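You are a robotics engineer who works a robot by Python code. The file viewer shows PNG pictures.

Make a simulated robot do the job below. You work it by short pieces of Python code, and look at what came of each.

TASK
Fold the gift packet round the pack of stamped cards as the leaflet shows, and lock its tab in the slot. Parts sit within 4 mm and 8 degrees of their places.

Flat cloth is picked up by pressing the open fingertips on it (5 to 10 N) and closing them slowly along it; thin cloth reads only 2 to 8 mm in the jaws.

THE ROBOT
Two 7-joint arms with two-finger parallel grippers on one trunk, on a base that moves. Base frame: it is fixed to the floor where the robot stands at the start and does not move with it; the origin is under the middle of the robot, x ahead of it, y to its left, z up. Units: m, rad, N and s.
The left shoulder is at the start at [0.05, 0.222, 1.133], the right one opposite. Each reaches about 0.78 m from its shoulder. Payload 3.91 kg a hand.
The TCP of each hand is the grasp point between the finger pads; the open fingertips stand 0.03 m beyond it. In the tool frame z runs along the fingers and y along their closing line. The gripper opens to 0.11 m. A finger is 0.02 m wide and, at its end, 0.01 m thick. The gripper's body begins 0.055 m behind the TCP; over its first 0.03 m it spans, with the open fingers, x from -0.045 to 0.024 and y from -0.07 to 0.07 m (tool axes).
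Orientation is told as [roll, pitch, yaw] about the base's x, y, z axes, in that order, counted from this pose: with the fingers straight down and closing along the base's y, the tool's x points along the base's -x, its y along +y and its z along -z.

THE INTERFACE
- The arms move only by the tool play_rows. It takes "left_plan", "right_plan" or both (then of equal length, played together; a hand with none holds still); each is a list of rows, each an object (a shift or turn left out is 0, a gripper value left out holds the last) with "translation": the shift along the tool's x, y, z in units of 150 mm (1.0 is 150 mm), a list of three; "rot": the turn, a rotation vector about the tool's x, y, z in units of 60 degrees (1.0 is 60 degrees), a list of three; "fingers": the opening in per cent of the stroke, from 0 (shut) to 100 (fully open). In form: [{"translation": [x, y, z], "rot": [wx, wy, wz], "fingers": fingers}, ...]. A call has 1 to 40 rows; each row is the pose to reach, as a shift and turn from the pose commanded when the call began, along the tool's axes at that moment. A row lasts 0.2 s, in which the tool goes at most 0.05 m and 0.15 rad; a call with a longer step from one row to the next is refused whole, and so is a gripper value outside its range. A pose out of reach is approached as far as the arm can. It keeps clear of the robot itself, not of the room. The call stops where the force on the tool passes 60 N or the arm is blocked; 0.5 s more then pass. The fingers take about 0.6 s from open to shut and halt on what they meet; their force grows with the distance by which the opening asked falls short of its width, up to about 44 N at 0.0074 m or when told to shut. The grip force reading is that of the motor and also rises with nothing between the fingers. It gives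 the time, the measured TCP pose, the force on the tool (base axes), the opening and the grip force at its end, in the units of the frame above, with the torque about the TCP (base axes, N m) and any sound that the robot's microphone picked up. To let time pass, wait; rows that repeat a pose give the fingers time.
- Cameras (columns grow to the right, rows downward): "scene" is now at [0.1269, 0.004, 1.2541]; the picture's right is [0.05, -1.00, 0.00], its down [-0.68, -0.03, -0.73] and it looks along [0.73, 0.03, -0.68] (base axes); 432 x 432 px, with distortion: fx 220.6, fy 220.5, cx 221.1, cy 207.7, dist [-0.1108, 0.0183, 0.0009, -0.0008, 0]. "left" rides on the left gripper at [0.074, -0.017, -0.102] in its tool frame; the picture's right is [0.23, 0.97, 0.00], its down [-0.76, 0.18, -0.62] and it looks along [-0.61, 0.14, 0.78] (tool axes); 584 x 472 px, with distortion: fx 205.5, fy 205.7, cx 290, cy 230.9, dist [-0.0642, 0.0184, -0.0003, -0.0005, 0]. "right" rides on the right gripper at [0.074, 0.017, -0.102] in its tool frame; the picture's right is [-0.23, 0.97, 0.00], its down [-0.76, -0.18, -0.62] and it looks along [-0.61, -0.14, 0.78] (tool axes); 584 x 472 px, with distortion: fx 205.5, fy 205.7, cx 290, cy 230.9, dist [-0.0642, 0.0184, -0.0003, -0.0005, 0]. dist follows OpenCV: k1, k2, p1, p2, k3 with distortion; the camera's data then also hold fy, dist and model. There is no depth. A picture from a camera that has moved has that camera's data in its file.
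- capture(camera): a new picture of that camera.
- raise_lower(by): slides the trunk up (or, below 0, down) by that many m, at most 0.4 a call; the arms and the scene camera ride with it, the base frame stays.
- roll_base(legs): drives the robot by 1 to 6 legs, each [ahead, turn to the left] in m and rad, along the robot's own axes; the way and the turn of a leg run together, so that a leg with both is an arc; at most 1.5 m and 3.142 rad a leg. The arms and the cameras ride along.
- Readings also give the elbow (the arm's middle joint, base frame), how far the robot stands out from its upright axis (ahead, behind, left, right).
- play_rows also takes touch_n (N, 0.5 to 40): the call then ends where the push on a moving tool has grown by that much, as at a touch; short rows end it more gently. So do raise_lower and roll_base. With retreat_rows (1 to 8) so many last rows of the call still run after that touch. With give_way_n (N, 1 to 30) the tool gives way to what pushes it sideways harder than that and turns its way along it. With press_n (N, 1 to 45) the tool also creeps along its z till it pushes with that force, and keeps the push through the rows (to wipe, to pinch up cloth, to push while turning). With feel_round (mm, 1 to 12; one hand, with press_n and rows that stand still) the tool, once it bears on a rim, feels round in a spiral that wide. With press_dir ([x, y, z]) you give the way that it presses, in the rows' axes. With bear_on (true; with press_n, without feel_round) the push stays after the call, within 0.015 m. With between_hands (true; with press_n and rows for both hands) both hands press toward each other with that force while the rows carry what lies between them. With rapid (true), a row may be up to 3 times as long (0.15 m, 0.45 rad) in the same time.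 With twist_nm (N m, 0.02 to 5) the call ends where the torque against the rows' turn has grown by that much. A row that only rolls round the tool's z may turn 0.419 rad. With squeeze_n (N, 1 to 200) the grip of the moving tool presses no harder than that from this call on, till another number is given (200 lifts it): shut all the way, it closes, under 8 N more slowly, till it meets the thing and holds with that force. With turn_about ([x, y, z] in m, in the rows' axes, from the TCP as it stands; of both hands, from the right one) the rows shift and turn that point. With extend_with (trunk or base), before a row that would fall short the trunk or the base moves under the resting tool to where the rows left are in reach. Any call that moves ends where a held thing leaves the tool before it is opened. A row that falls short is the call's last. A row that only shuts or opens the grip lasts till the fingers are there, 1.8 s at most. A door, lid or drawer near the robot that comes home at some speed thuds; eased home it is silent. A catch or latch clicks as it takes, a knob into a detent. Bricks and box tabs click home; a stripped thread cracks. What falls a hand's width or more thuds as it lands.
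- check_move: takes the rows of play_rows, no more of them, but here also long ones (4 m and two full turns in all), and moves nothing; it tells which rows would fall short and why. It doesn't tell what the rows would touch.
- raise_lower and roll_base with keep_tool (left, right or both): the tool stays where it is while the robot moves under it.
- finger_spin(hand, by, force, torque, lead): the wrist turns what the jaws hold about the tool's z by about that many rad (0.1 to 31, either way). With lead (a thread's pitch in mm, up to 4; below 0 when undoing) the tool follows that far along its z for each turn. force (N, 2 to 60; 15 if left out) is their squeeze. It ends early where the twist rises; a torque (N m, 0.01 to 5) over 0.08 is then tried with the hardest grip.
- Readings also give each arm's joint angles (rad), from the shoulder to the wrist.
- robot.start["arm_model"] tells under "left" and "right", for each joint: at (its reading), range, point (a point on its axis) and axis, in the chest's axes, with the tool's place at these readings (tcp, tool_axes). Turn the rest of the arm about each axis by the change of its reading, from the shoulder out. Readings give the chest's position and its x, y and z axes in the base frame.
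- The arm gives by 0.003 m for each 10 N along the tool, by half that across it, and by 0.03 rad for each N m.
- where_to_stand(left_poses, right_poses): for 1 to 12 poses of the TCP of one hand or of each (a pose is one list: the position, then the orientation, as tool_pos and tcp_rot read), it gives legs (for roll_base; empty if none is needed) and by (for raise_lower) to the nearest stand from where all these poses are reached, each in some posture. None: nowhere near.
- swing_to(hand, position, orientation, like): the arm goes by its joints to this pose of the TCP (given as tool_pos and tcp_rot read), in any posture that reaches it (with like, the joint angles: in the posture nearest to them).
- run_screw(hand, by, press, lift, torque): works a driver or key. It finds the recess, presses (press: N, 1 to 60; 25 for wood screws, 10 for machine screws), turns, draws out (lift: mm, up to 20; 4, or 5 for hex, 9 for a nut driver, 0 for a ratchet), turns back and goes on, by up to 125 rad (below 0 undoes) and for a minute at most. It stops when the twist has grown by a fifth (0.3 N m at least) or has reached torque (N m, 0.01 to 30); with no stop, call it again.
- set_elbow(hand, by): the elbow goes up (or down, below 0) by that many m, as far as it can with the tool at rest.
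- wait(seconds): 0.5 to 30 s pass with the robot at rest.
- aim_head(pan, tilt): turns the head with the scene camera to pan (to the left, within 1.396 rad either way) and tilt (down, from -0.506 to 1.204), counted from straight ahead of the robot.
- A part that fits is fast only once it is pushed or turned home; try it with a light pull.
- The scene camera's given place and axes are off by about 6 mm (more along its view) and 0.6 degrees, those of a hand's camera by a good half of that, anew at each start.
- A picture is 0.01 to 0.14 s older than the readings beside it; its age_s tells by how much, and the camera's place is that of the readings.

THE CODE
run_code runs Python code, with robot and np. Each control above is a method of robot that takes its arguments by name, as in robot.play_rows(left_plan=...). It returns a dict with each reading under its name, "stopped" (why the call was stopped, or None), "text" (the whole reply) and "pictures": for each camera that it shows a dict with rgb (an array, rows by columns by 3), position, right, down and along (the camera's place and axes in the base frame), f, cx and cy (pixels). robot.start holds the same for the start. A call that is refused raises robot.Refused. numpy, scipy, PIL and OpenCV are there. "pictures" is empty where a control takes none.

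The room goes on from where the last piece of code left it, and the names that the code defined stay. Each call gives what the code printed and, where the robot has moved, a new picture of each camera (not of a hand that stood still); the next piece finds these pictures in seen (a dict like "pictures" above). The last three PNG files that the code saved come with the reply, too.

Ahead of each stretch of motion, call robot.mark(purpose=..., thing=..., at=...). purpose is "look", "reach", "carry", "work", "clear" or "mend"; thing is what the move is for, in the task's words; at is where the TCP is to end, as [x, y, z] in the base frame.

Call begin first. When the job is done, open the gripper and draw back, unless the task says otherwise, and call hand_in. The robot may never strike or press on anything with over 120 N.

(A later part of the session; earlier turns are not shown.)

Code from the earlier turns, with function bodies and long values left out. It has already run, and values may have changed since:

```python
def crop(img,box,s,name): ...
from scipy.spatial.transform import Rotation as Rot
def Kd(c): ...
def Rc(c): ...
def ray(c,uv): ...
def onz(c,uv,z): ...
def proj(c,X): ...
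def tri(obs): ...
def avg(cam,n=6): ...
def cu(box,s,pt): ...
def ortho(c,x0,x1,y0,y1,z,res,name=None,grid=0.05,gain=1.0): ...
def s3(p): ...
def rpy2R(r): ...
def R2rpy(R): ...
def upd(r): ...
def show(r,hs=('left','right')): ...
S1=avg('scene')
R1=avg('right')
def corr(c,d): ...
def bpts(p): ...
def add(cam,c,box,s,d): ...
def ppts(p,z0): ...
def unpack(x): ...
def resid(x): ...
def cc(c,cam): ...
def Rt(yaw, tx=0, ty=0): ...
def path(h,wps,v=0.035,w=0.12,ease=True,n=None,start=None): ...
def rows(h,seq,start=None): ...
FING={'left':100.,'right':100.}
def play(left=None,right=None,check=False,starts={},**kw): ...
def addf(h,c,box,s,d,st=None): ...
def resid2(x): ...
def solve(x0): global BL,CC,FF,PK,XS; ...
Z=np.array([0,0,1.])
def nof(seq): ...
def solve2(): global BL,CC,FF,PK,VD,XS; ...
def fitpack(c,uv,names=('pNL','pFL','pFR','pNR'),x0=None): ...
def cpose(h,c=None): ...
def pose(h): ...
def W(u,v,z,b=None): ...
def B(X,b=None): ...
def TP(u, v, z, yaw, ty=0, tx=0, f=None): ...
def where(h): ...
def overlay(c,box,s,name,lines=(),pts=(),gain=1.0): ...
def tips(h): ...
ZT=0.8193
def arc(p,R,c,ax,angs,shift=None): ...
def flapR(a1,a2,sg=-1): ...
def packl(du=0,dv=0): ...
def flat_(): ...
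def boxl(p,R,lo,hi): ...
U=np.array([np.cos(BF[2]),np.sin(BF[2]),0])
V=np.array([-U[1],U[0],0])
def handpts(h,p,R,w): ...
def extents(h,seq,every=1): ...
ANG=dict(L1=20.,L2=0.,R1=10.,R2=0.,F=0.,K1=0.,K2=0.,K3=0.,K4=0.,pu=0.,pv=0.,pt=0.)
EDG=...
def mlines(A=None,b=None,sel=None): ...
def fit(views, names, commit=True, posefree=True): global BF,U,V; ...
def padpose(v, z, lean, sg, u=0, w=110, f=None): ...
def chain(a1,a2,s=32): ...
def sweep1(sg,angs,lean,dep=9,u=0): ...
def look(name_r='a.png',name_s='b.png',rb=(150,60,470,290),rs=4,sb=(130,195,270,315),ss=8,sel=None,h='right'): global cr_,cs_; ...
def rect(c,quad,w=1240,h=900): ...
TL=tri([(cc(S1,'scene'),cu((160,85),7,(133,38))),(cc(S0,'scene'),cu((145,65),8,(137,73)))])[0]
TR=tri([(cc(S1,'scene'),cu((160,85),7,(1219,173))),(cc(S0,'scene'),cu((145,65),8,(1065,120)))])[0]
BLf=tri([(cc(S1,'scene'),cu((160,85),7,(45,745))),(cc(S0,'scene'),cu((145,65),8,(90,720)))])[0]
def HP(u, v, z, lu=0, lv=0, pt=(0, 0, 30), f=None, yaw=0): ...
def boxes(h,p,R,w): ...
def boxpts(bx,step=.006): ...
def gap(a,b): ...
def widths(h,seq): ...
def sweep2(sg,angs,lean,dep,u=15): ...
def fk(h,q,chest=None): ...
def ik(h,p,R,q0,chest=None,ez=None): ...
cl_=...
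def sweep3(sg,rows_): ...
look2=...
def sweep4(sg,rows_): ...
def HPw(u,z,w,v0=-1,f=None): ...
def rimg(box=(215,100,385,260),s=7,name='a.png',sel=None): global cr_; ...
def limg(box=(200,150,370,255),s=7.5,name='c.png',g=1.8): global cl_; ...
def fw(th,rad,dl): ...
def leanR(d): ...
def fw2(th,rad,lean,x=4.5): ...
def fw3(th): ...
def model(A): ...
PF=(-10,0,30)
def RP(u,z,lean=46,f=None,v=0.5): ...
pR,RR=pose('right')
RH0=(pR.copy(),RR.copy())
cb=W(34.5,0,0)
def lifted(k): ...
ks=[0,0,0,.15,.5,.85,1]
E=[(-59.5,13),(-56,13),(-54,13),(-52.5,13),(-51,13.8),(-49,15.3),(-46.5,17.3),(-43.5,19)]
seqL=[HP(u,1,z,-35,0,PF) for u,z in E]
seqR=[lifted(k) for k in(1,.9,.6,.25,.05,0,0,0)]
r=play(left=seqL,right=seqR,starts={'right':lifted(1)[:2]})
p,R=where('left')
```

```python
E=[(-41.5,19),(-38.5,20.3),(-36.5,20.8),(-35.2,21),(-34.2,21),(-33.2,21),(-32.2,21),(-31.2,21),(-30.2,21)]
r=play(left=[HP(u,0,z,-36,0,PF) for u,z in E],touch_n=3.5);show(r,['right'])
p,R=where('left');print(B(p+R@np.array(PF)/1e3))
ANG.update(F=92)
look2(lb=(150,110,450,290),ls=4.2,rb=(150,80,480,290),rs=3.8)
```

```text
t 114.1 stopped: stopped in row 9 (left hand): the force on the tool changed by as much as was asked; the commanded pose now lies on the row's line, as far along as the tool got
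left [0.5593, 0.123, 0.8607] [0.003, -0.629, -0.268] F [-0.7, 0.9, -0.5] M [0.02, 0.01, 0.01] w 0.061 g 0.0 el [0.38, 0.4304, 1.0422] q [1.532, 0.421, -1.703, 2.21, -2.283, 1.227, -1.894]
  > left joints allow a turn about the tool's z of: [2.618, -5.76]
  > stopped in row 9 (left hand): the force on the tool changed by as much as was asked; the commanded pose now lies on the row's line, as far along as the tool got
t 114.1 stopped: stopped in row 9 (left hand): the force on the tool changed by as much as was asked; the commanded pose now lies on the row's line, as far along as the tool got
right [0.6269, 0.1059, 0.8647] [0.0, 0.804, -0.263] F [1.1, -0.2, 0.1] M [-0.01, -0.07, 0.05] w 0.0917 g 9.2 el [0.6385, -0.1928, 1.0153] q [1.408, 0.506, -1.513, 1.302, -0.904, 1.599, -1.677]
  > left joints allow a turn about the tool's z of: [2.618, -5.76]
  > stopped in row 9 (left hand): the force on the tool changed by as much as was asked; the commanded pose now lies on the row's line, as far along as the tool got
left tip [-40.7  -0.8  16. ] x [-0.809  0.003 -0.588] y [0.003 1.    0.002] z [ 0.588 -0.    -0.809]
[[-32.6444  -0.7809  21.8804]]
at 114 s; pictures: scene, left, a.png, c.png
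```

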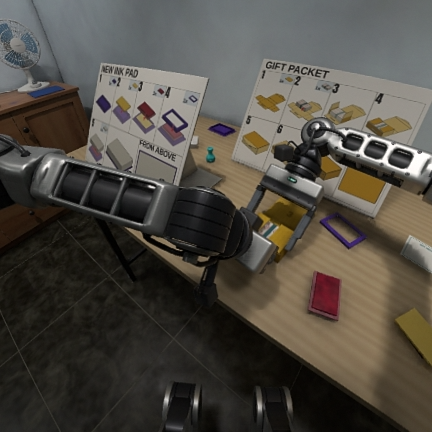

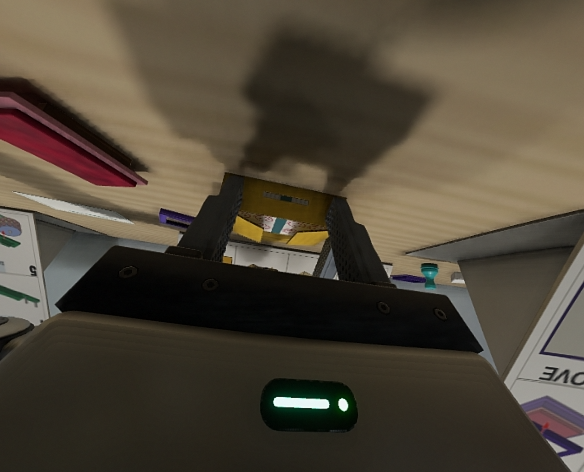

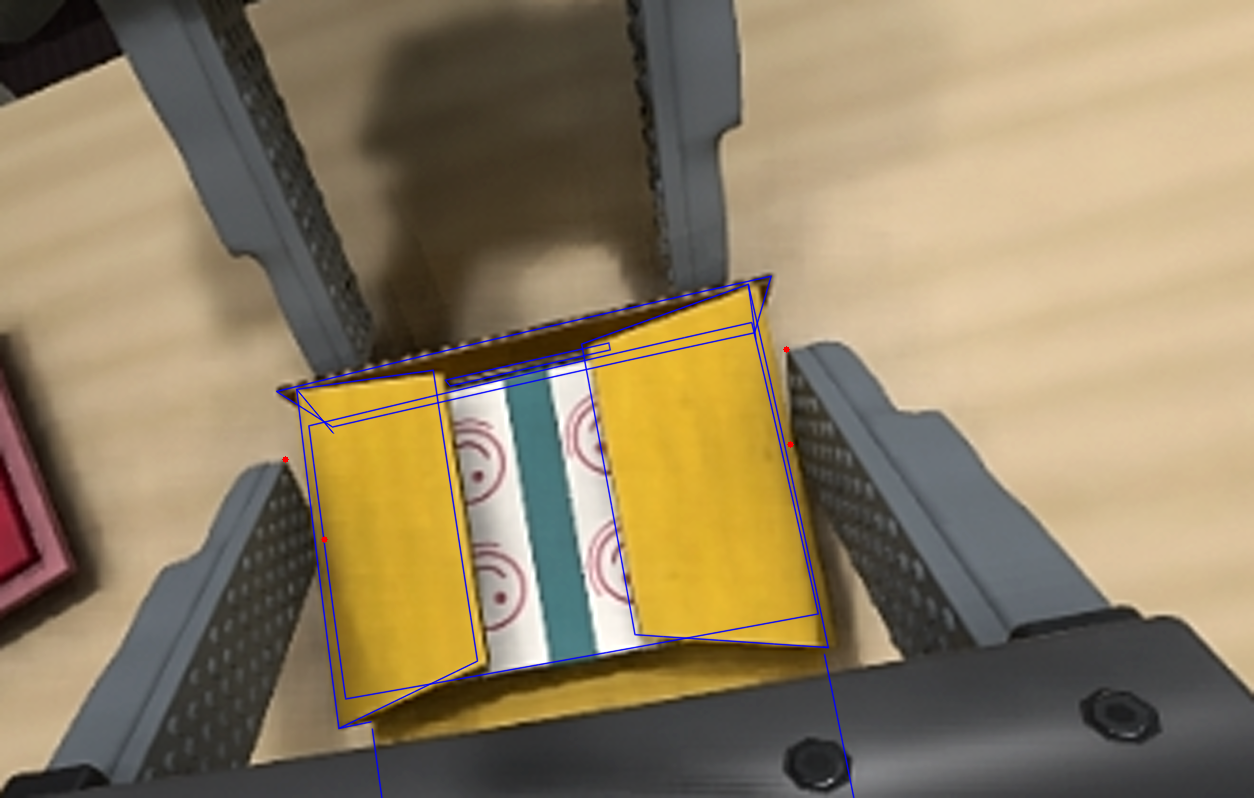

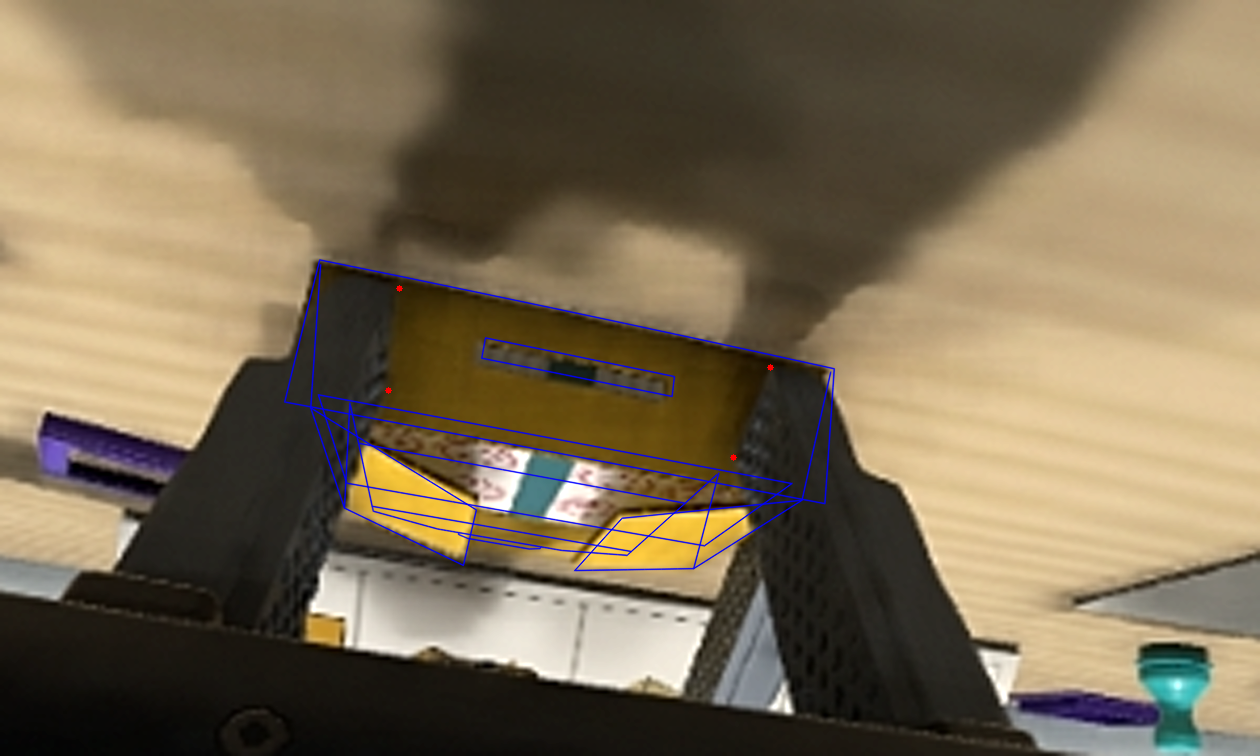

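```python
BR_=tri([(cc(S1,'scene'),cu((160,85),7,(1003,985))),(cc(R1,'right'),cu((185,60),5,(551,886)))])[0]
nl=np.cross(TR-TL,BLf-TL);nl/=np.linalg.norm(nl);nl*=-np.sign(nl[0])
print(B([TL,TR,BLf,BR_]).round(0),(BR_-TL)@nl)
def leafgap(h,P_,w):
    P=P_[0]+boxpts(boxes(h,P_[0],P_[1],w),0.02)@P_[1].T;P=P[P[:,2]<1.095]
    return round(((P-TL)@nl).min()*1e3)
PB=(10,0,30)
print([(l,u,leafgap('right',HP(u,25,11,l,0,PB),.06)) for l in(20,25,28) for u in(124,118)])
pL,RL=pose('left');pR,RR=pose('right')
seqL=[(pL,RL,100.),HP(-36,0,22,-38,0,PF),HP(-30,0,23,-42,0,PF),HP(-24,0,24,-46,0,PF),HP(-20,0,26,-49,0,PF),HP(-11,0,28,-50,0,PF),HP(0,0,30,-50,0,PF),HP(6,0,30.3,-50,0,PF),HP(7,0,30.3,-50,0,PF)]
bk=-RR[:,2]
seqR=[(pR,RR,None),(pR,RR,None),(pR,RR,None),(pR+0.002*U,RR,100.),(pR+0.012*U+0.002*Z,RR,None),(pR+0.026*U+0.01*Z,Rot.from_rotvec(-V*.04).as_matrix()@RR,None),HP(32,3,54,40,0,PB),HP(55,8,62,35,0,PB),HP(70,12,62,31,0,PB,f=55.),HP(76,14,60,29,0,PB)]
seqL+=[(*seqL[-1][:2],None)]
FING['right']=83.4
print([gap(a,b) for a,b in zip(widths('left',seqL),widths('right',seqR))])
print([B(p+R@np.array(PB)/1e3)[0].round(0)[[0,2]].tolist() for p,R,f in seqL])
print([leafgap('right',b,.11) for b in seqR])
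play(left=seqL,right=seqR,check=True);
```

```text
[[ 329.  259.  268.]
 [ 366. -152.  266.]
 [ 183.  248.   14.]
 [ 213. -161.   12.]] 0.0057497622039115745
[(20, 124, 23), (20, 118, 28), (25, 124, 15), (25, 118, 20), (28, 124, 10), (28, 118, 16)]
[(17, 0), (20, 0), (15, 0), (11, 0), (16, 0), (23, 0), (40, 2), (58, 2), (71, 0), (75, 0)]
[[-49.0, 10.0], [-52.0, 10.0], [-45.0, 10.0], [-38.0, 10.0], [-33.0, 11.0], [-24.0, 13.0], [-13.0, 15.0], [-7.0, 15.0], [-6.0, 15.0], [-6.0, 15.0]]
[69, 69, 69, 67, 60, 60, 63, 69, 74, 75]
every row is in reach
at 114 s; pictures: scene
```

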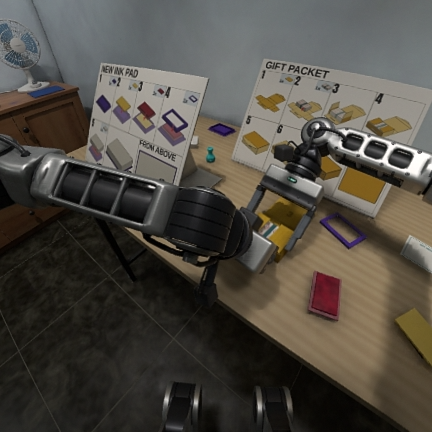

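```python
look2(lb=(150,110,450,290),ls=3.5,rb=(150,80,480,290),rs=3.3)
cs=avg('scene',3);crop(cs['rgb'],(100,100,380,330),4,'b.png')
where('left');where('right')
for s in (seqL,seqR):
    for p,R,f in s: print(B(p+R@np.array([0,0,.03]))[0].round(1),f)
```

```text
left tip [-40.7  -0.8  16. ] x [-0.809  0.003 -0.588] y [0.003 1.    0.002] z [ 0.588 -0.    -0.809]
right tip [-11.2   0.5  24.3] x [-0.696 -0.     0.718] y [-0.001  1.    -0.001] z [-0.718 -0.001 -0.696]
[-40.7  -0.8  16. ] 100.0
[-43.9   0.   15.8] None
[-37.4   0.   16.3] None
[-30.9   0.   16.8] None
[-26.6   0.   18.5] None
[-17.4  -0.   20.3] None
[-6.4 -0.  22.3] None
[-0.4 -0.  22.6] None
[ 0.6 -0.  22.6] None
[ 0.6 -0.  22.6] None
[-11.2   0.5  24.3] None
[-11.2   0.5  24.3] None
[-11.2   0.5  24.3] None
[-9.2  0.5 24.3] 100.0
[ 0.8  0.5 26.3] None
[15.6  0.5 33.5] None
[39.7  3.  47.6] None
[63.2  8.  56.3] None
[78.6 12.  56.8] 55.0
[84.7 14.  55.2] None
at 114 s; pictures: a.png, c.png, b.png
```

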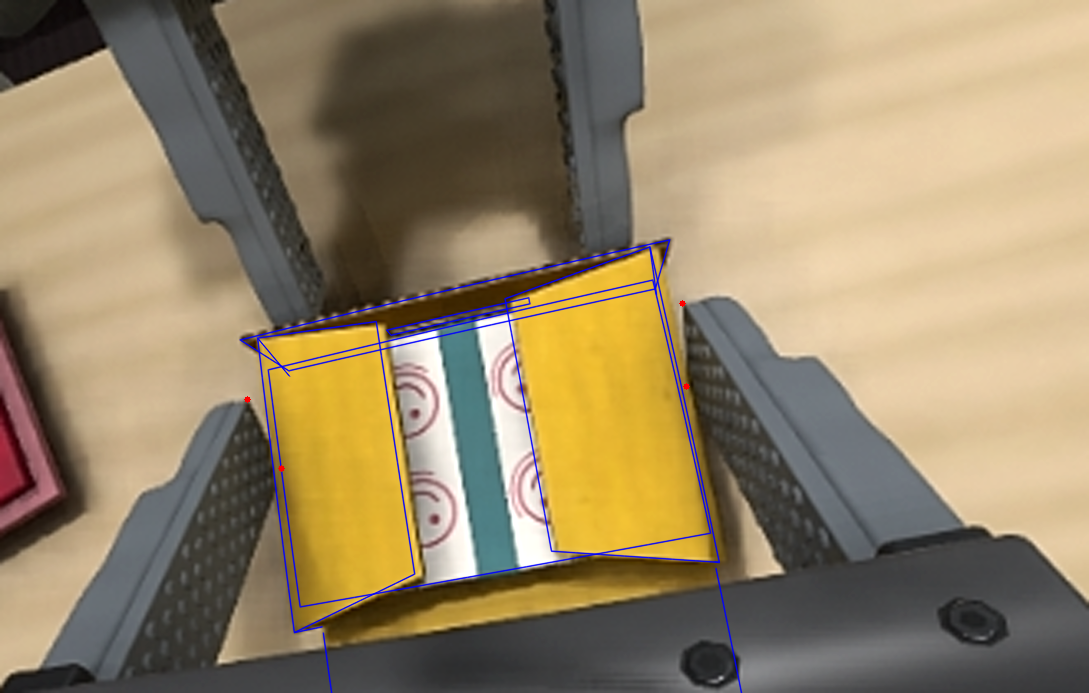

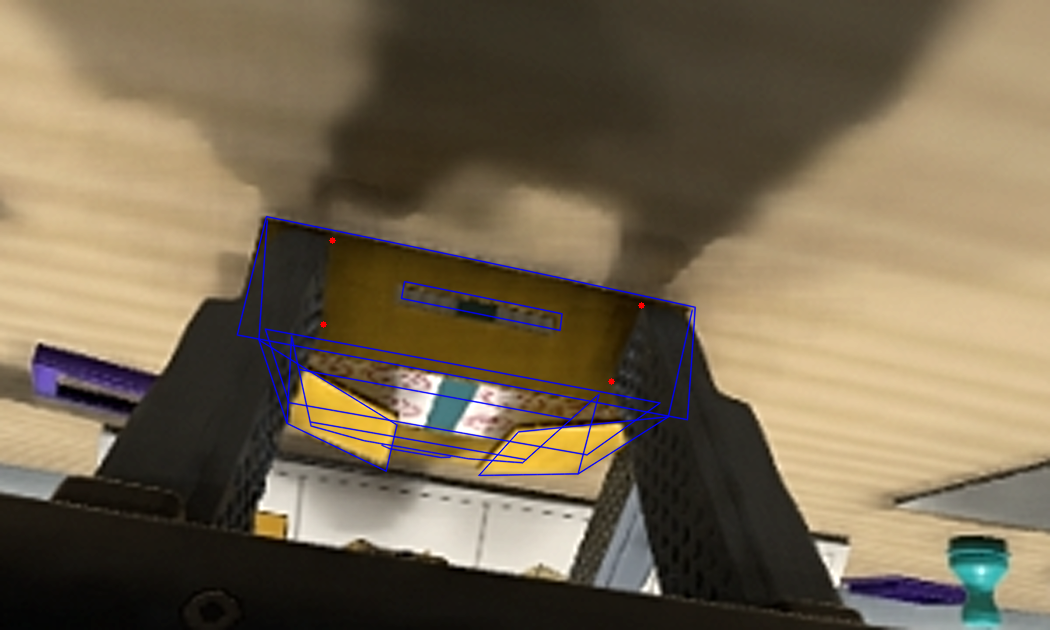

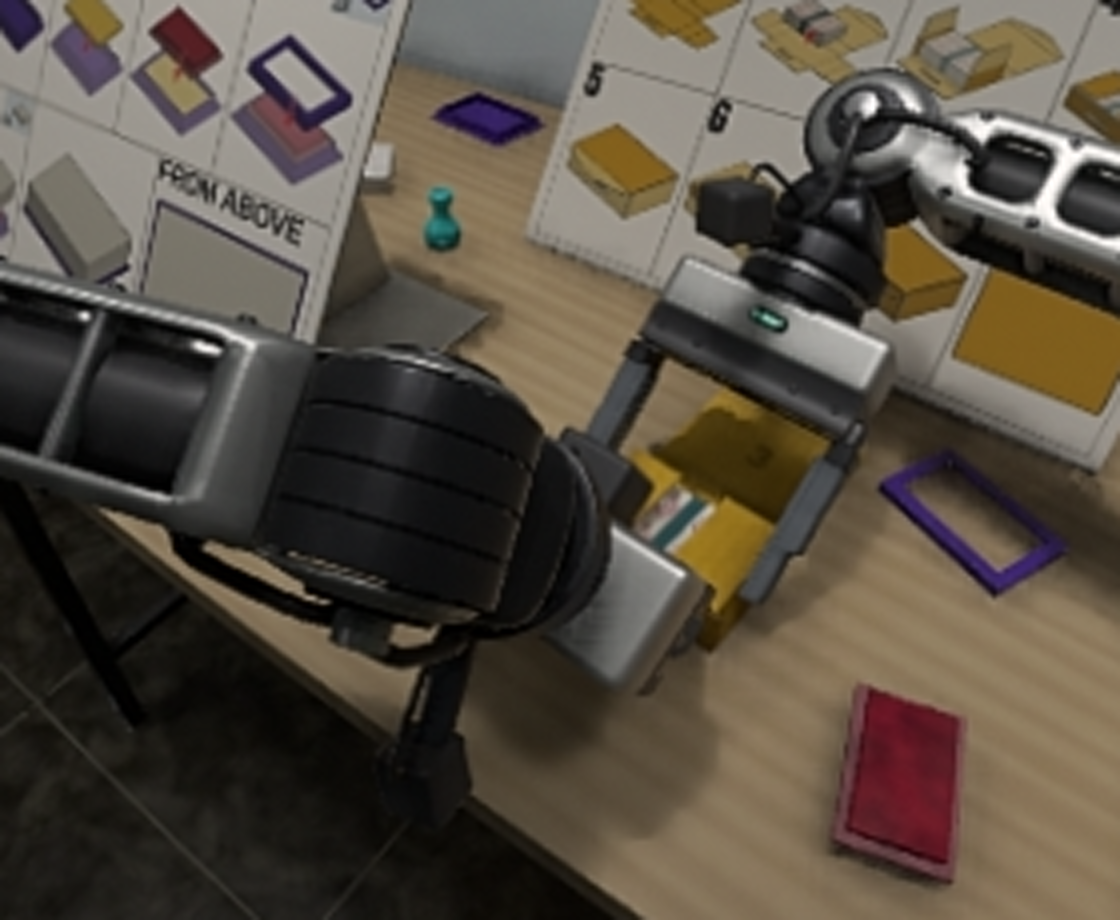

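```python
robot.mark(purpose='reach',thing='gift packet (side walls)',at=[float(x) for x in seqL[-1][0]])
r=play(left=seqL,right=seqR)
FING['left']=100;FING['right']=55
look2(lb=(150,110,450,290),ls=3.5,rb=(150,60,480,290),rs=3.3)
where('left');where('right')
```

```text
t 117.0 stopped: None
left [0.5956, 0.1132, 0.8604] [0.001, -0.87, -0.263] F [-1.2, -0.2, 0.0] M [0.02, -0.03, -0.01] w 0.11 g 0.0 el [0.3804, 0.4279, 1.0186] q [1.443, 0.41, -1.735, 2.171, -2.639, 1.148, -1.796]
right [0.7151, 0.0941, 0.9007] [-0.001, 0.506, -0.267] F [0.0, -0.1, -0.1] M [-0.04, 0.04, -0.01] w 0.0975 g 0.1 el [0.64, -0.1663, 1.0593] q [1.574, 0.422, -1.543, 1.04, -1.091, 1.726, -1.796]
  > left joints allow a turn about the tool's z of: [2.269, -5.585]
  > right joints allow a turn about the tool's z of: [5.061, -1.222]
left tip [ 2.2  0.1 20.4] x [-0.645 -0.001 -0.764] y [-0.005  1.     0.003] z [ 0.764  0.006 -0.645]
right tip [86.1 14.2 54.7] x [-0.875 -0.001  0.484] y [-0.001  1.     0.001] z [-0.484  0.001 -0.875]
at 119 s; pictures: scene, right, left, a.png, c.png
```

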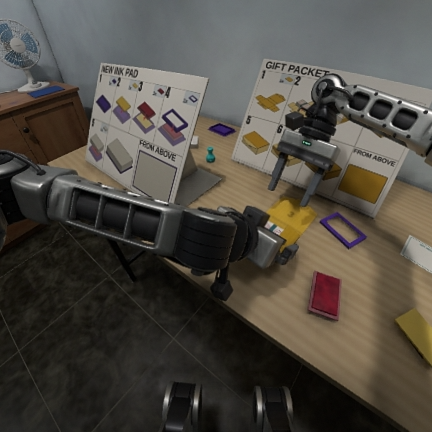

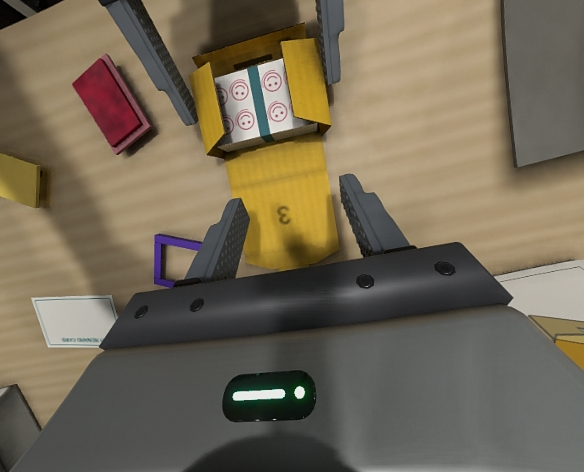

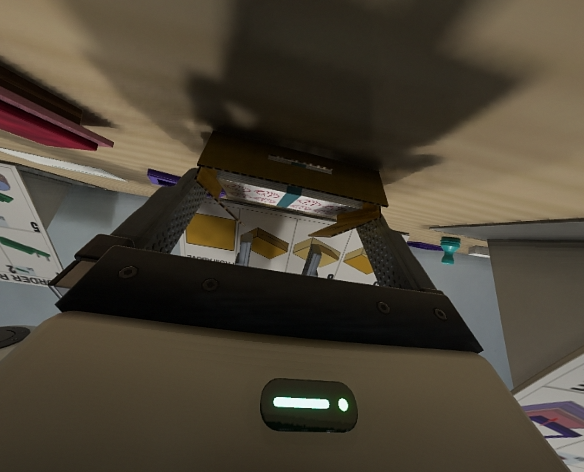

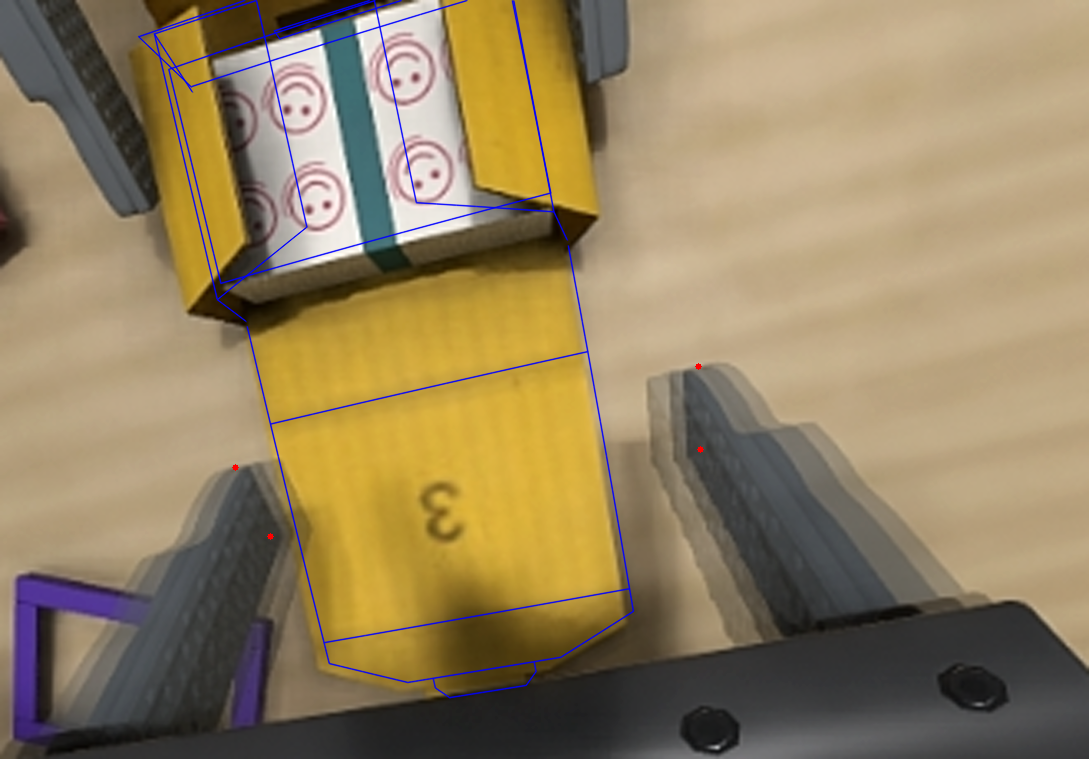

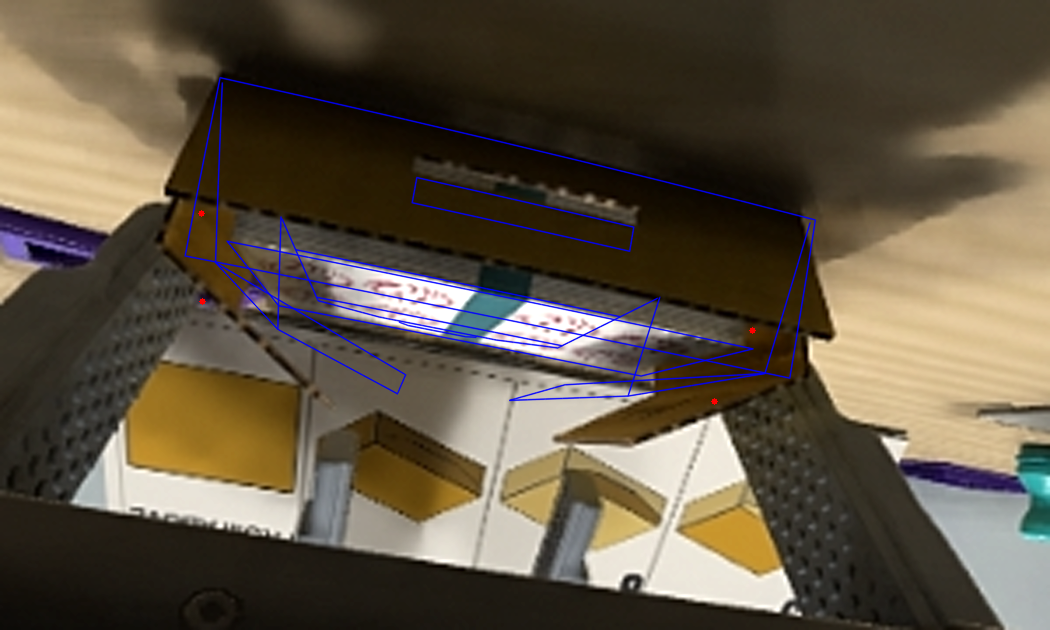

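```python
lb=(150,110,450,290)
fit([(cl_,lb,3.5,{'fR':(166,192),'fL':(833,337),'eR':(219,77),'eL':(808,219),'s1R':(413,172),'s1L':(638,222),'s0R':(417,156),'s0L':(637,207)})],['F'],commit=False)
pl0,Rl0=pose('left');pr0,Rr0=pose('right')
def lifted(du,dv,dz,tilt):
    Rr_=Rot.from_rotvec(-V*np.radians(tilt)).as_matrix();c=W(0,0,0)
    return (c+Rr_@(pl0-c)+(du*U+dv*V+dz*Z)/1e3,Rr_@Rl0,None)
for du,dz,tilt in[(-30,22,3),(-30,35,6),(-30,45,10),(-40,45,10),(-20,45,12)]:
    Lp=lifted(du,25,dz,tilt)
    e=np.array([du+148*np.cos(np.radians(tilt)),dz+148*np.sin(np.radians(tilt))-7])
    print('---',du,dz,tilt,'lid end',e.round(0),[(lu,leafgap('right',HP(e[0]+6,25,e[1]-14,lu,0,PB),.06)) for lu in(25,30,35,40)])
    extents('left',[Lp]);play(left=[Lp],check=True)
```

```text
shift [ 1.1 -0.7  0. ] turn -0.2 {'F': '56.4+-0.9'} off [] rms 2.34
--- -30 22 3 lid end [118.  23.] [(25, 14), (30, 5), (35, -18), (40, -41)]
0 fing u-103..-22 v-48..98 z34 | body u-152..-68 v-48..97 z73 | cam u-205..-174 v-11..20 z49 | wrist u-254..-112 v-31..79 z90
every row is in reach
--- -30 35 6 lid end [117.  43.] [(25, 25), (30, 16), (35, -7), (40, -30)]
0 fing u-106..-24 v-48..98 z47 | body u-157..-74 v-48..97 z82 | cam u-207..-176 v-11..20 z53 | wrist u-262..-119 v-31..79 z95
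every row is in reach
--- -30 45 10 lid end [116.  64.] [(25, 36), (30, 27), (35, 4), (40, -19)]
0 fing u-110..-26 v-48..98 z57 | body u-162..-81 v-48..97 z86 | cam u-209..-177 v-11..20 z51 | wrist u-271..-129 v-31..79 z95
every row is in reach
--- -40 45 10 lid end [106.  64.] [(25, 45), (30, 36), (35, 12), (40, -10)]
0 fing u-120..-36 v-48..98 z57 | body u-172..-91 v-48..97 z86 | cam u-219..-187 v-11..20 z51 | wrist u-281..-139 v-31..79 z95
every row is in reach
--- -20 45 12 lid end [125.  69.] [(25, 31), (30, 22), (35, -1), (40, -24)]
0 fing u-102..-17 v-48..98 z56 | body u-154..-75 v-48..97 z83 | cam u-200..-168 v-11..20 z45 | wrist u-265..-123 v-31..79 z90
every row is in reach
at 119 s; pictures: scene
```

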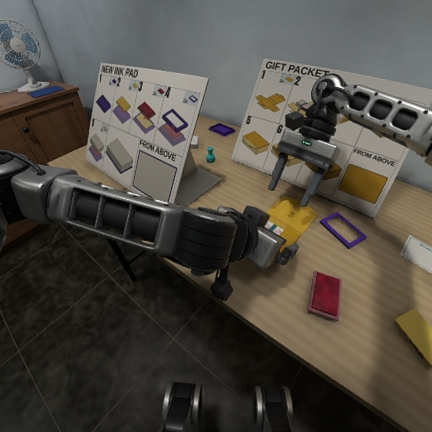

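```python
ANG['F']=57
Lp=lifted(-28,25,35,8)
for P in[HP(112,22,70,29,0,PB),HP(128,25,62,29,0,PB),HP(126,25,33,28,0,PB)]: print(leafgap('right',P,.06))
sr=nof(path('right',[HP(108,21,68,29,0,PB),HP(128,25,62,29,0,PB)],v=0.014))
play(right=sr,check=True)
robot.mark(purpose='reach',thing='gift packet (side walls)',at=[float(x) for x in pl0])
r=play(left=[(pl0,Rl0,0)]*5,squeeze_n=12)
```

```text
48
30
20
every row is in reach
t 121.9 stopped: None
left [0.5955, 0.1132, 0.8602] [0.001, -0.87, -0.263] F [0.5, -0.6, 0.6] M [-0.02, 0.0, -0.01] w 0.0923 g 9.8 el [0.3804, 0.4279, 1.0186] q [1.443, 0.41, -1.735, 2.173, -2.639, 1.148, -1.796]
  > left joints allow a turn about the tool's z of: [2.269, -5.585]
at 122 s; pictures: scene, right, left
```

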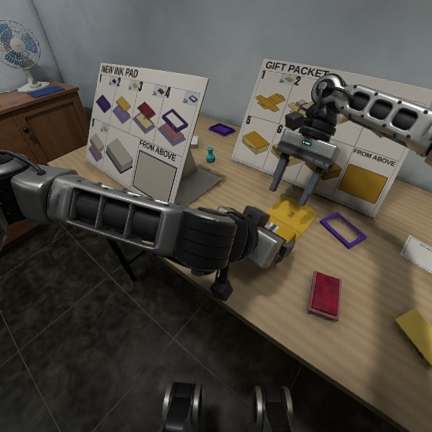

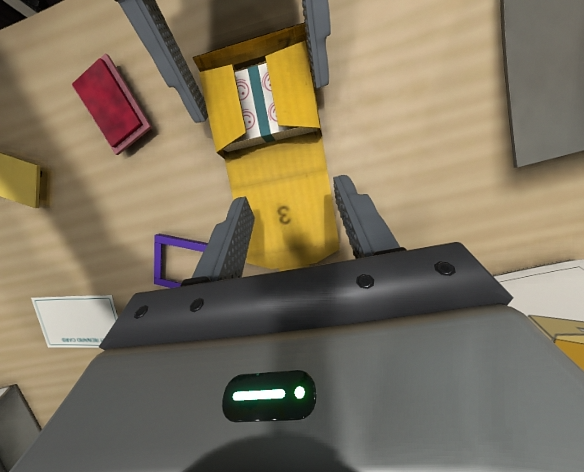

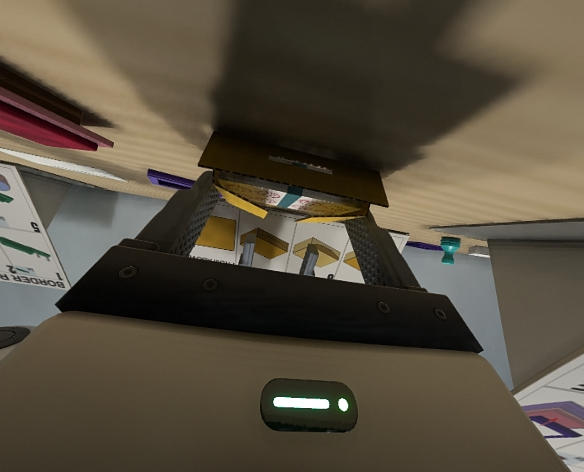

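```python
pl0,Rl0=pose('left')
Lp=lifted(-28,25,35,8)
sl=nof(path('left',[lifted(-4,4,8,1),Lp],v=0.008,w=0.03,n=11))
sr=nof(path('right',[HP(108,21,68,29,0,PB),HP(128,25,62,29,0,PB)],v=0.014,n=9))
play(left=sl,right=sr,check=True)
robot.mark(purpose='carry',thing='gift packet (raise the lid end off the table)',at=[float(x) for x in Lp[0]])
r=play(left=sl,right=sr)
where('left');where('right')
def Wl(u,v,z,du,dv,dz,tilt):
    Rr_=Rot.from_rotvec(-V*np.radians(tilt)).as_matrix();c=W(0,0,0)
    return c+Rr_@(W(u,v,z)-c)+(du*U+dv*V+dz*Z)/1e3
def llines(A,st):
    D=model(A);return [[Wl(*D[k],*st) for k in e] for e in EDG]
cr_=cc(avg('right',3),'right');cl_=cc(avg('left',3),'left');cs=cc(avg('scene',3),'scene')
A=dict(ANG,K1=-2,K2=-1)
overlay(cr_,(130,20,430,290),3.5,'a.png',llines(A,(-28,25,35,8)),tips('right'),1.1)
overlay(cl_,(150,110,450,290),3.5,'c.png',llines(A,(-28,25,35,8)),tips('left'),1.4)
overlay(cs,(220,150,360,270),7,'b.png',llines(A,(-28,25,35,8)),tips('right'),1.3)
```

```text
every row is in reach
t 124.4 stopped: None
left [0.57, 0.147, 0.8934] [0.002, -1.007, -0.262] F [-0.9, -0.3, -0.1] M [0.03, 0.04, 0.03] w 0.0923 g 10.1 el [0.3345, 0.4658, 1.023] q [1.445, 0.607, -1.721, 2.361, -2.784, 1.127, -1.766]
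right [0.7675, 0.0913, 0.9027] [-0.001, 0.504, -0.264] F [-0.5, 0.6, 0.3] M [0.01, 0.01, -0.02] w 0.0602 g 0.2 el [0.6361, -0.1186, 1.0646] q [1.585, 0.255, -1.557, 0.6, -1.133, 1.841, -2.047]
  > left joints allow a turn about the tool's z of: [1.745, -5.585]
  > right joints allow a turn about the tool's z of: [5.236, -0.873]
left tip [-29.5  25.8  56.8] x [-0.534 -0.    -0.846] y [-0.004  1.     0.002] z [ 0.846  0.004 -0.534]
right tip [134.9  26.5  56.8] x [-0.875 -0.002  0.484] y [-0.001  1.     0.001] z [-0.484  0.    -0.875]
at 124 s; pictures: scene, right, left, a.png, c.png, b.png
```

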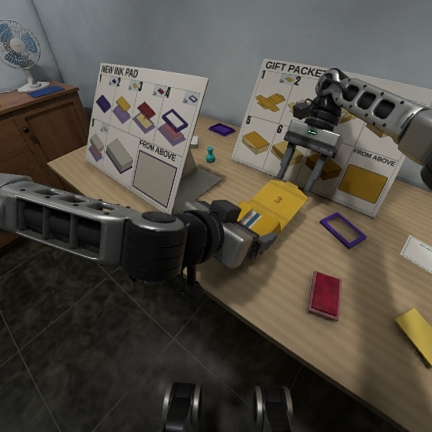

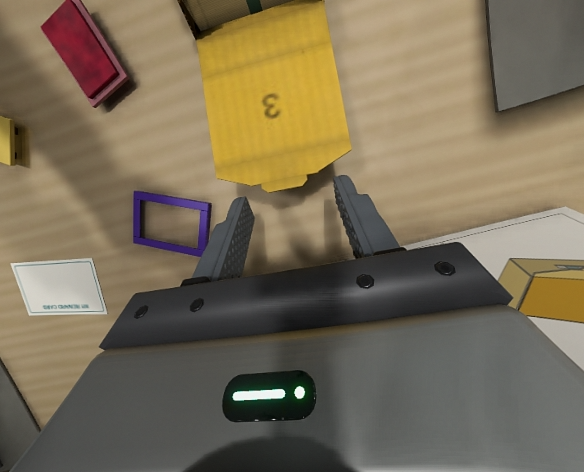

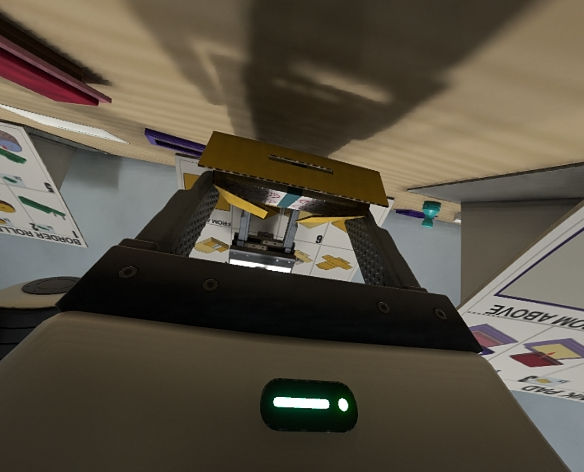

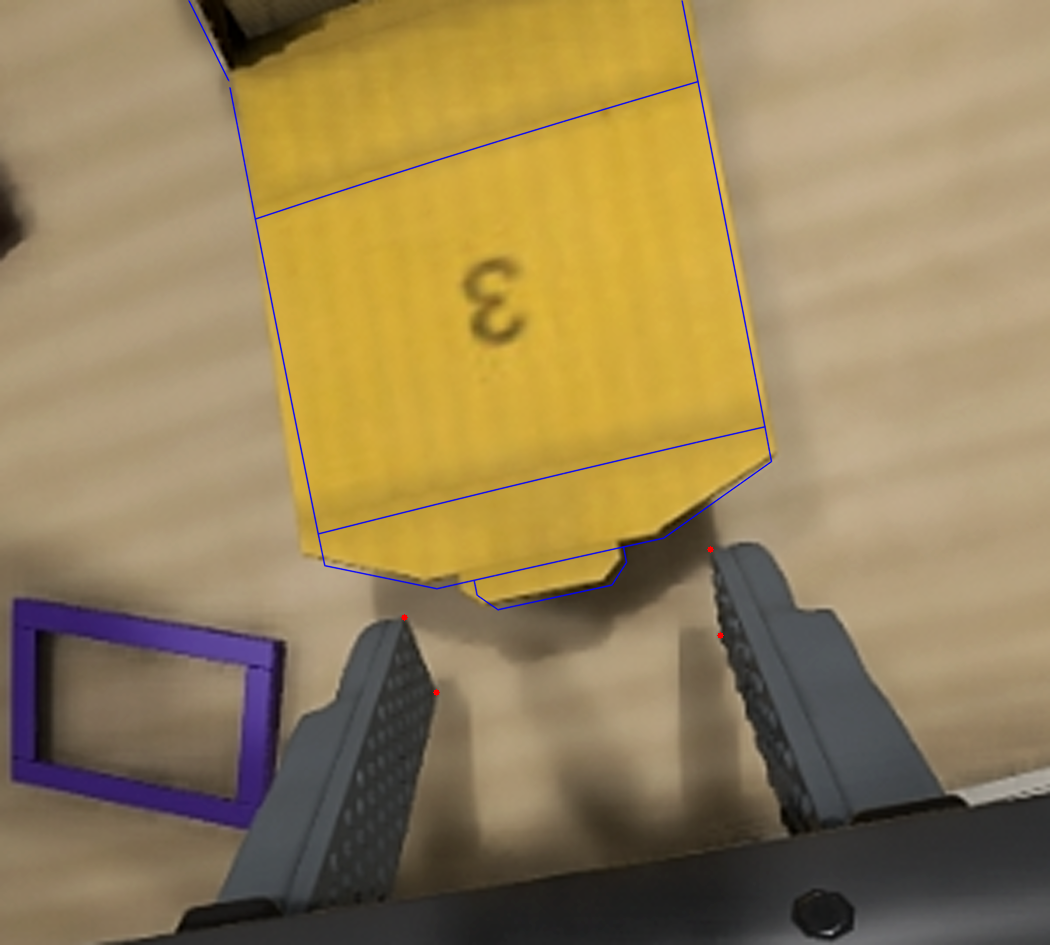

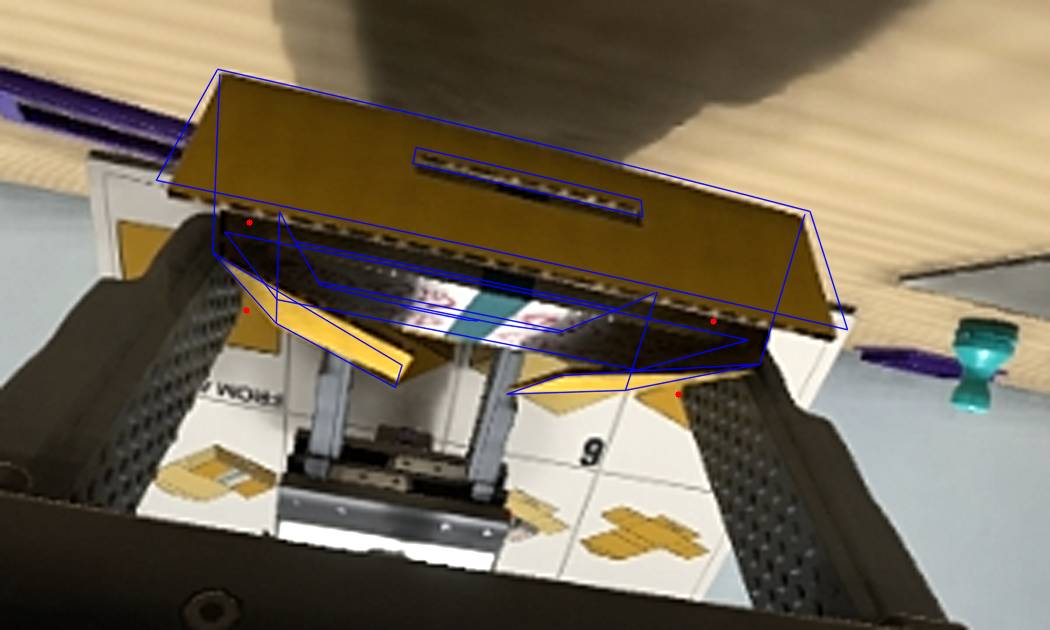

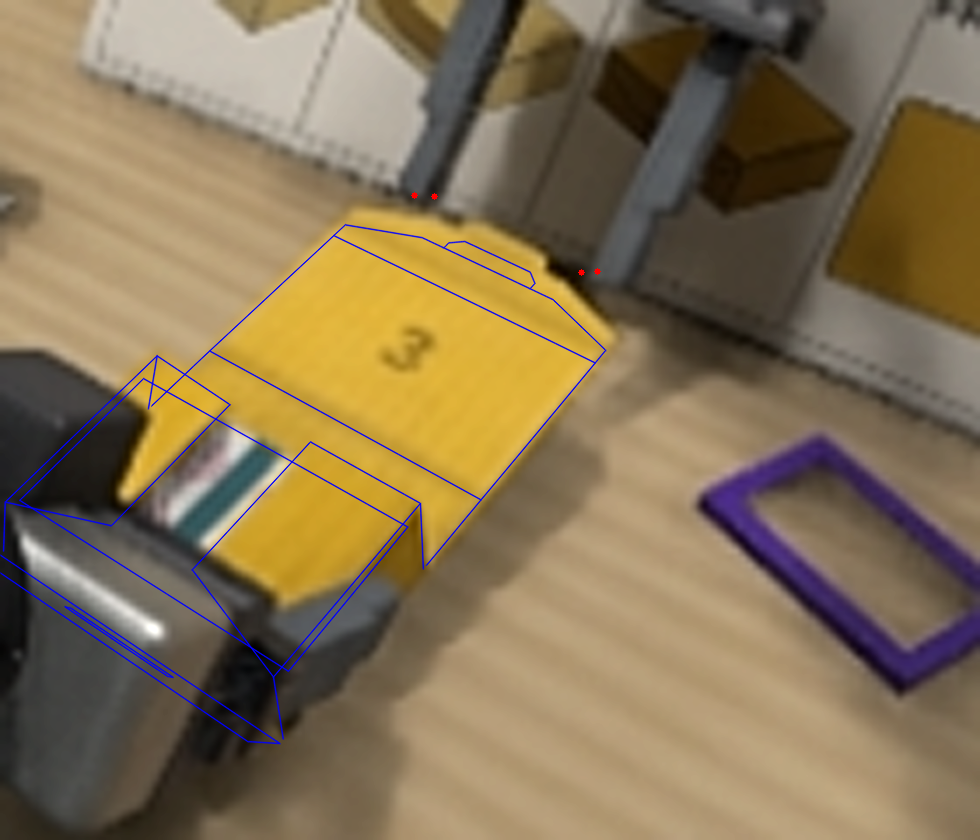

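```python
rb=(130,20,430,290);sb=(220,150,360,270)
for k,a,b in[('mR',(302,553),(618,337)),('mL',(775,455),(350,208)),('yR',(488,604),(543,254)),('yL',(605,580),(476,222))]:
    X,e=tri([(cr_,cu(rb,3.5,a)),(cs,cu(sb,7,b))]);print(k,B(X)[0].round(1),np.round(np.array(e)*1e3,1))
for z in(54,58,62,66):
    P=B(onz(cr_,np.array([cu(rb,3.5,p) for p in[(302,553),(775,455),(436,582),(657,535),(488,604),(605,580)]]),ZT+z/1e3));print(z,np.linalg.norm(P[0]-P[1]).round(1),P[:,:2].round(1).tolist())
p,R=pose('right');print(B(p+R@np.array(PB)/1e3))
overlay(cr_,(200,130,380,220),6,'a.png',[],[],1.0)
```

```text
mR [109.4 -24.9  57.5] [1.1 1.1]
mL [111.5  72.4  57.1] [0.1 0.1]
yR [128.2  11.5  59.9] [1.4 1.4]
yL [128.3  35.6  60.6] [0.9 0.9]
54 98.7 [[108.4, -25.5], [111.0, 73.2], [120.6, 1.8], [121.1, 48.1], [127.3, 11.6], [127.6, 36.2]]
58 96.1 [[109.1, -23.7], [111.6, 72.3], [121.0, 2.9], [121.5, 47.9], [127.5, 12.4], [127.8, 36.4]]
62 93.4 [[109.8, -21.9], [112.3, 71.5], [121.4, 4.0], [121.9, 47.8], [127.7, 13.2], [128.0, 36.5]]
66 90.7 [[110.5, -20.0], [112.9, 70.7], [121.8, 5.1], [122.2, 47.6], [127.9, 14.1], [128.2, 36.7]]
[[126.1962  26.461   61.5998]]
at 124 s; pictures: a.png
```

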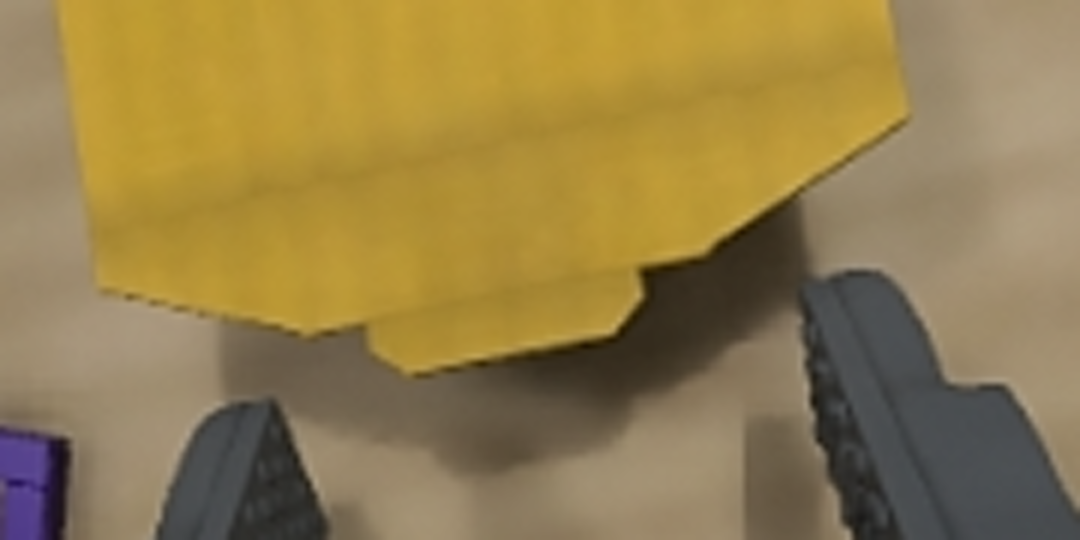

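```python
for du,dv in[(18,25),(18,35),(25,35)]:
    for sA in(1,-1):
        S=[HP(du-30,dv,40,-50,0,PF),HP(du-68,dv+sA*22,40,-50,0,PF),HP(du-58,dv+sA*22,24,-50,0,PF),HP(du-47,dv+sA*22,19,-50,0,PF),HP(du-60,dv+sA*22,20,-50,0,PF),HP(du-56,dv+sA*21,28,-50,sA*21,PF),HP(du-35,dv+sA*21,26,-50,sA*21,PF),HP(du-36,dv+sA*22,17,-50,0,PF)]
        print(du,dv,sA,end=' ');play(left=nof(S),check=True)
```

```text
18 25 1 every row is in reach
18 25 -1 every row is in reach
18 35 1 every row is in reach
18 35 -1 every row is in reach
25 35 1 every row is in reach
25 35 -1 every row is in reach
at 124 s; pictures: scene
```

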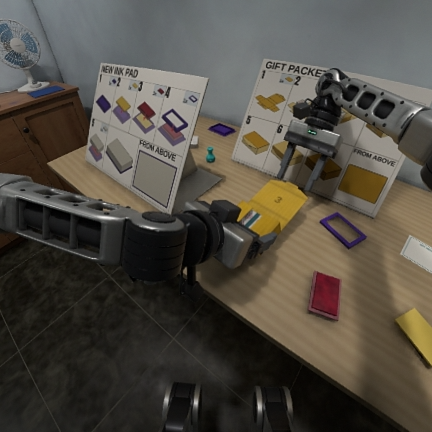

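```python
DU,DV=15,32
def lidpt(K1,K2,d):
    a1=np.radians(K1);a2=np.radians(K1+K2)
    return np.array([34.5+29.3*np.cos(a1)+d*np.cos(a2),.5+29.3*np.sin(a1)+d*np.sin(a2)]),a2
LEAN=28
ef=np.array([np.sin(np.radians(LEAN)),np.cos(np.radians(LEAN))])
entry=nof(path('right',[HP(118,25,50,LEAN,0,PB),HP(112,24.7,45,LEAN,0,PB)],v=0.007,n=4,ease=False))
plN,RlN=pose('left')
sl=[(plN,RlN,None)]*len(entry);sr=list(entry)
N=12;sp=np.ones(N);sp[0]=.4;sp[1]=.8;sp[-1]=.35;sp[-2]=.7;S=np.cumsum(sp)/sp.sum()
for s in S:
    K1=1+37*s;K2=min(25,.5+.72*(K1-1))
    su=s**1.5*(1.5-.5*s**1.5) if s<1 else 1
    st=(-28+(DU+28)*min(1,su),25+(DV-25)*s,35*(1-s)+.3*s,8*(1-s))
    E,a2=lidpt(K1,K2,84.3);Ew=B(Wl(E[0],-.5,E[1],*st))[0]
    q=np.array([Ew[0],Ew[2]])-16.5*ef
    P=HP(q[0],Ew[1],q[1],LEAN,0,PB);sr.append(P);sl.append(lifted(*st))
    print(np.round(st,1),round(K1),round(K2),'E',Ew.round(1),'PB',q.round(1),'leaf',leafgap('right',P,.06))
play(left=sl,right=sr,check=True);extents('left',sl[-1:])
```

```text
[-27.5  25.3  33.6   7.7] 2 2 E [118.   24.8  61. ] PB [110.3  46.4] leaf 40
[-25.5  25.8  30.9   7.1] 5 4 E [118.4  25.3  65.2] PB [110.6  50.7] leaf 42
[-21.8  26.5  27.6   6.3] 9 6 E [119.2  26.   70.3] PB [111.4  55.8] leaf 44
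[-17.4  27.2  24.2   5.5] 13 9 E [119.9  26.7  75.2] PB [112.2  60.6] leaf 45
[-12.6  27.9  20.8   4.7] 16 11 E [120.4  27.4  79.6] PB [112.7  65. ] leaf 47
[-7.5 28.6 17.4  3.9] 20 14 E [120.4  28.1  83.6] PB [112.6  69.1] leaf 49
[-2.4 29.2 14.   3.2] 23 17 E [119.7  28.7  87.2] PB [112.   72.6] leaf 51
[ 2.5 29.9 10.6  2.4] 27 19 E [118.3  29.4  90.1] PB [110.5  75.6] leaf 54
[ 7.1 30.6  7.2  1.6] 31 22 E [115.9  30.1  92.5] PB [108.2  78. ] leaf 57
[11.3 31.3  3.9  0.8] 34 24 E [112.6  30.8  94.3] PB [104.9  79.7] leaf 61
[13.9 31.8  1.5  0.3] 37 25 E [111.3  31.3  94.2] PB [103.6  79.7] leaf 62
[15.  32.   0.3  0. ] 38 25 E [110.9  31.5  94. ] PB [103.1  79.4] leaf 62
every row is in reach
0 fing u-54..24 v13..49 z13 | body u-103..-18 v-41..103 z55 | cam u-157..-127 v-4..27 z35 | wrist u-201..-59 v-24..86 z75
at 124 s; pictures: scene
```

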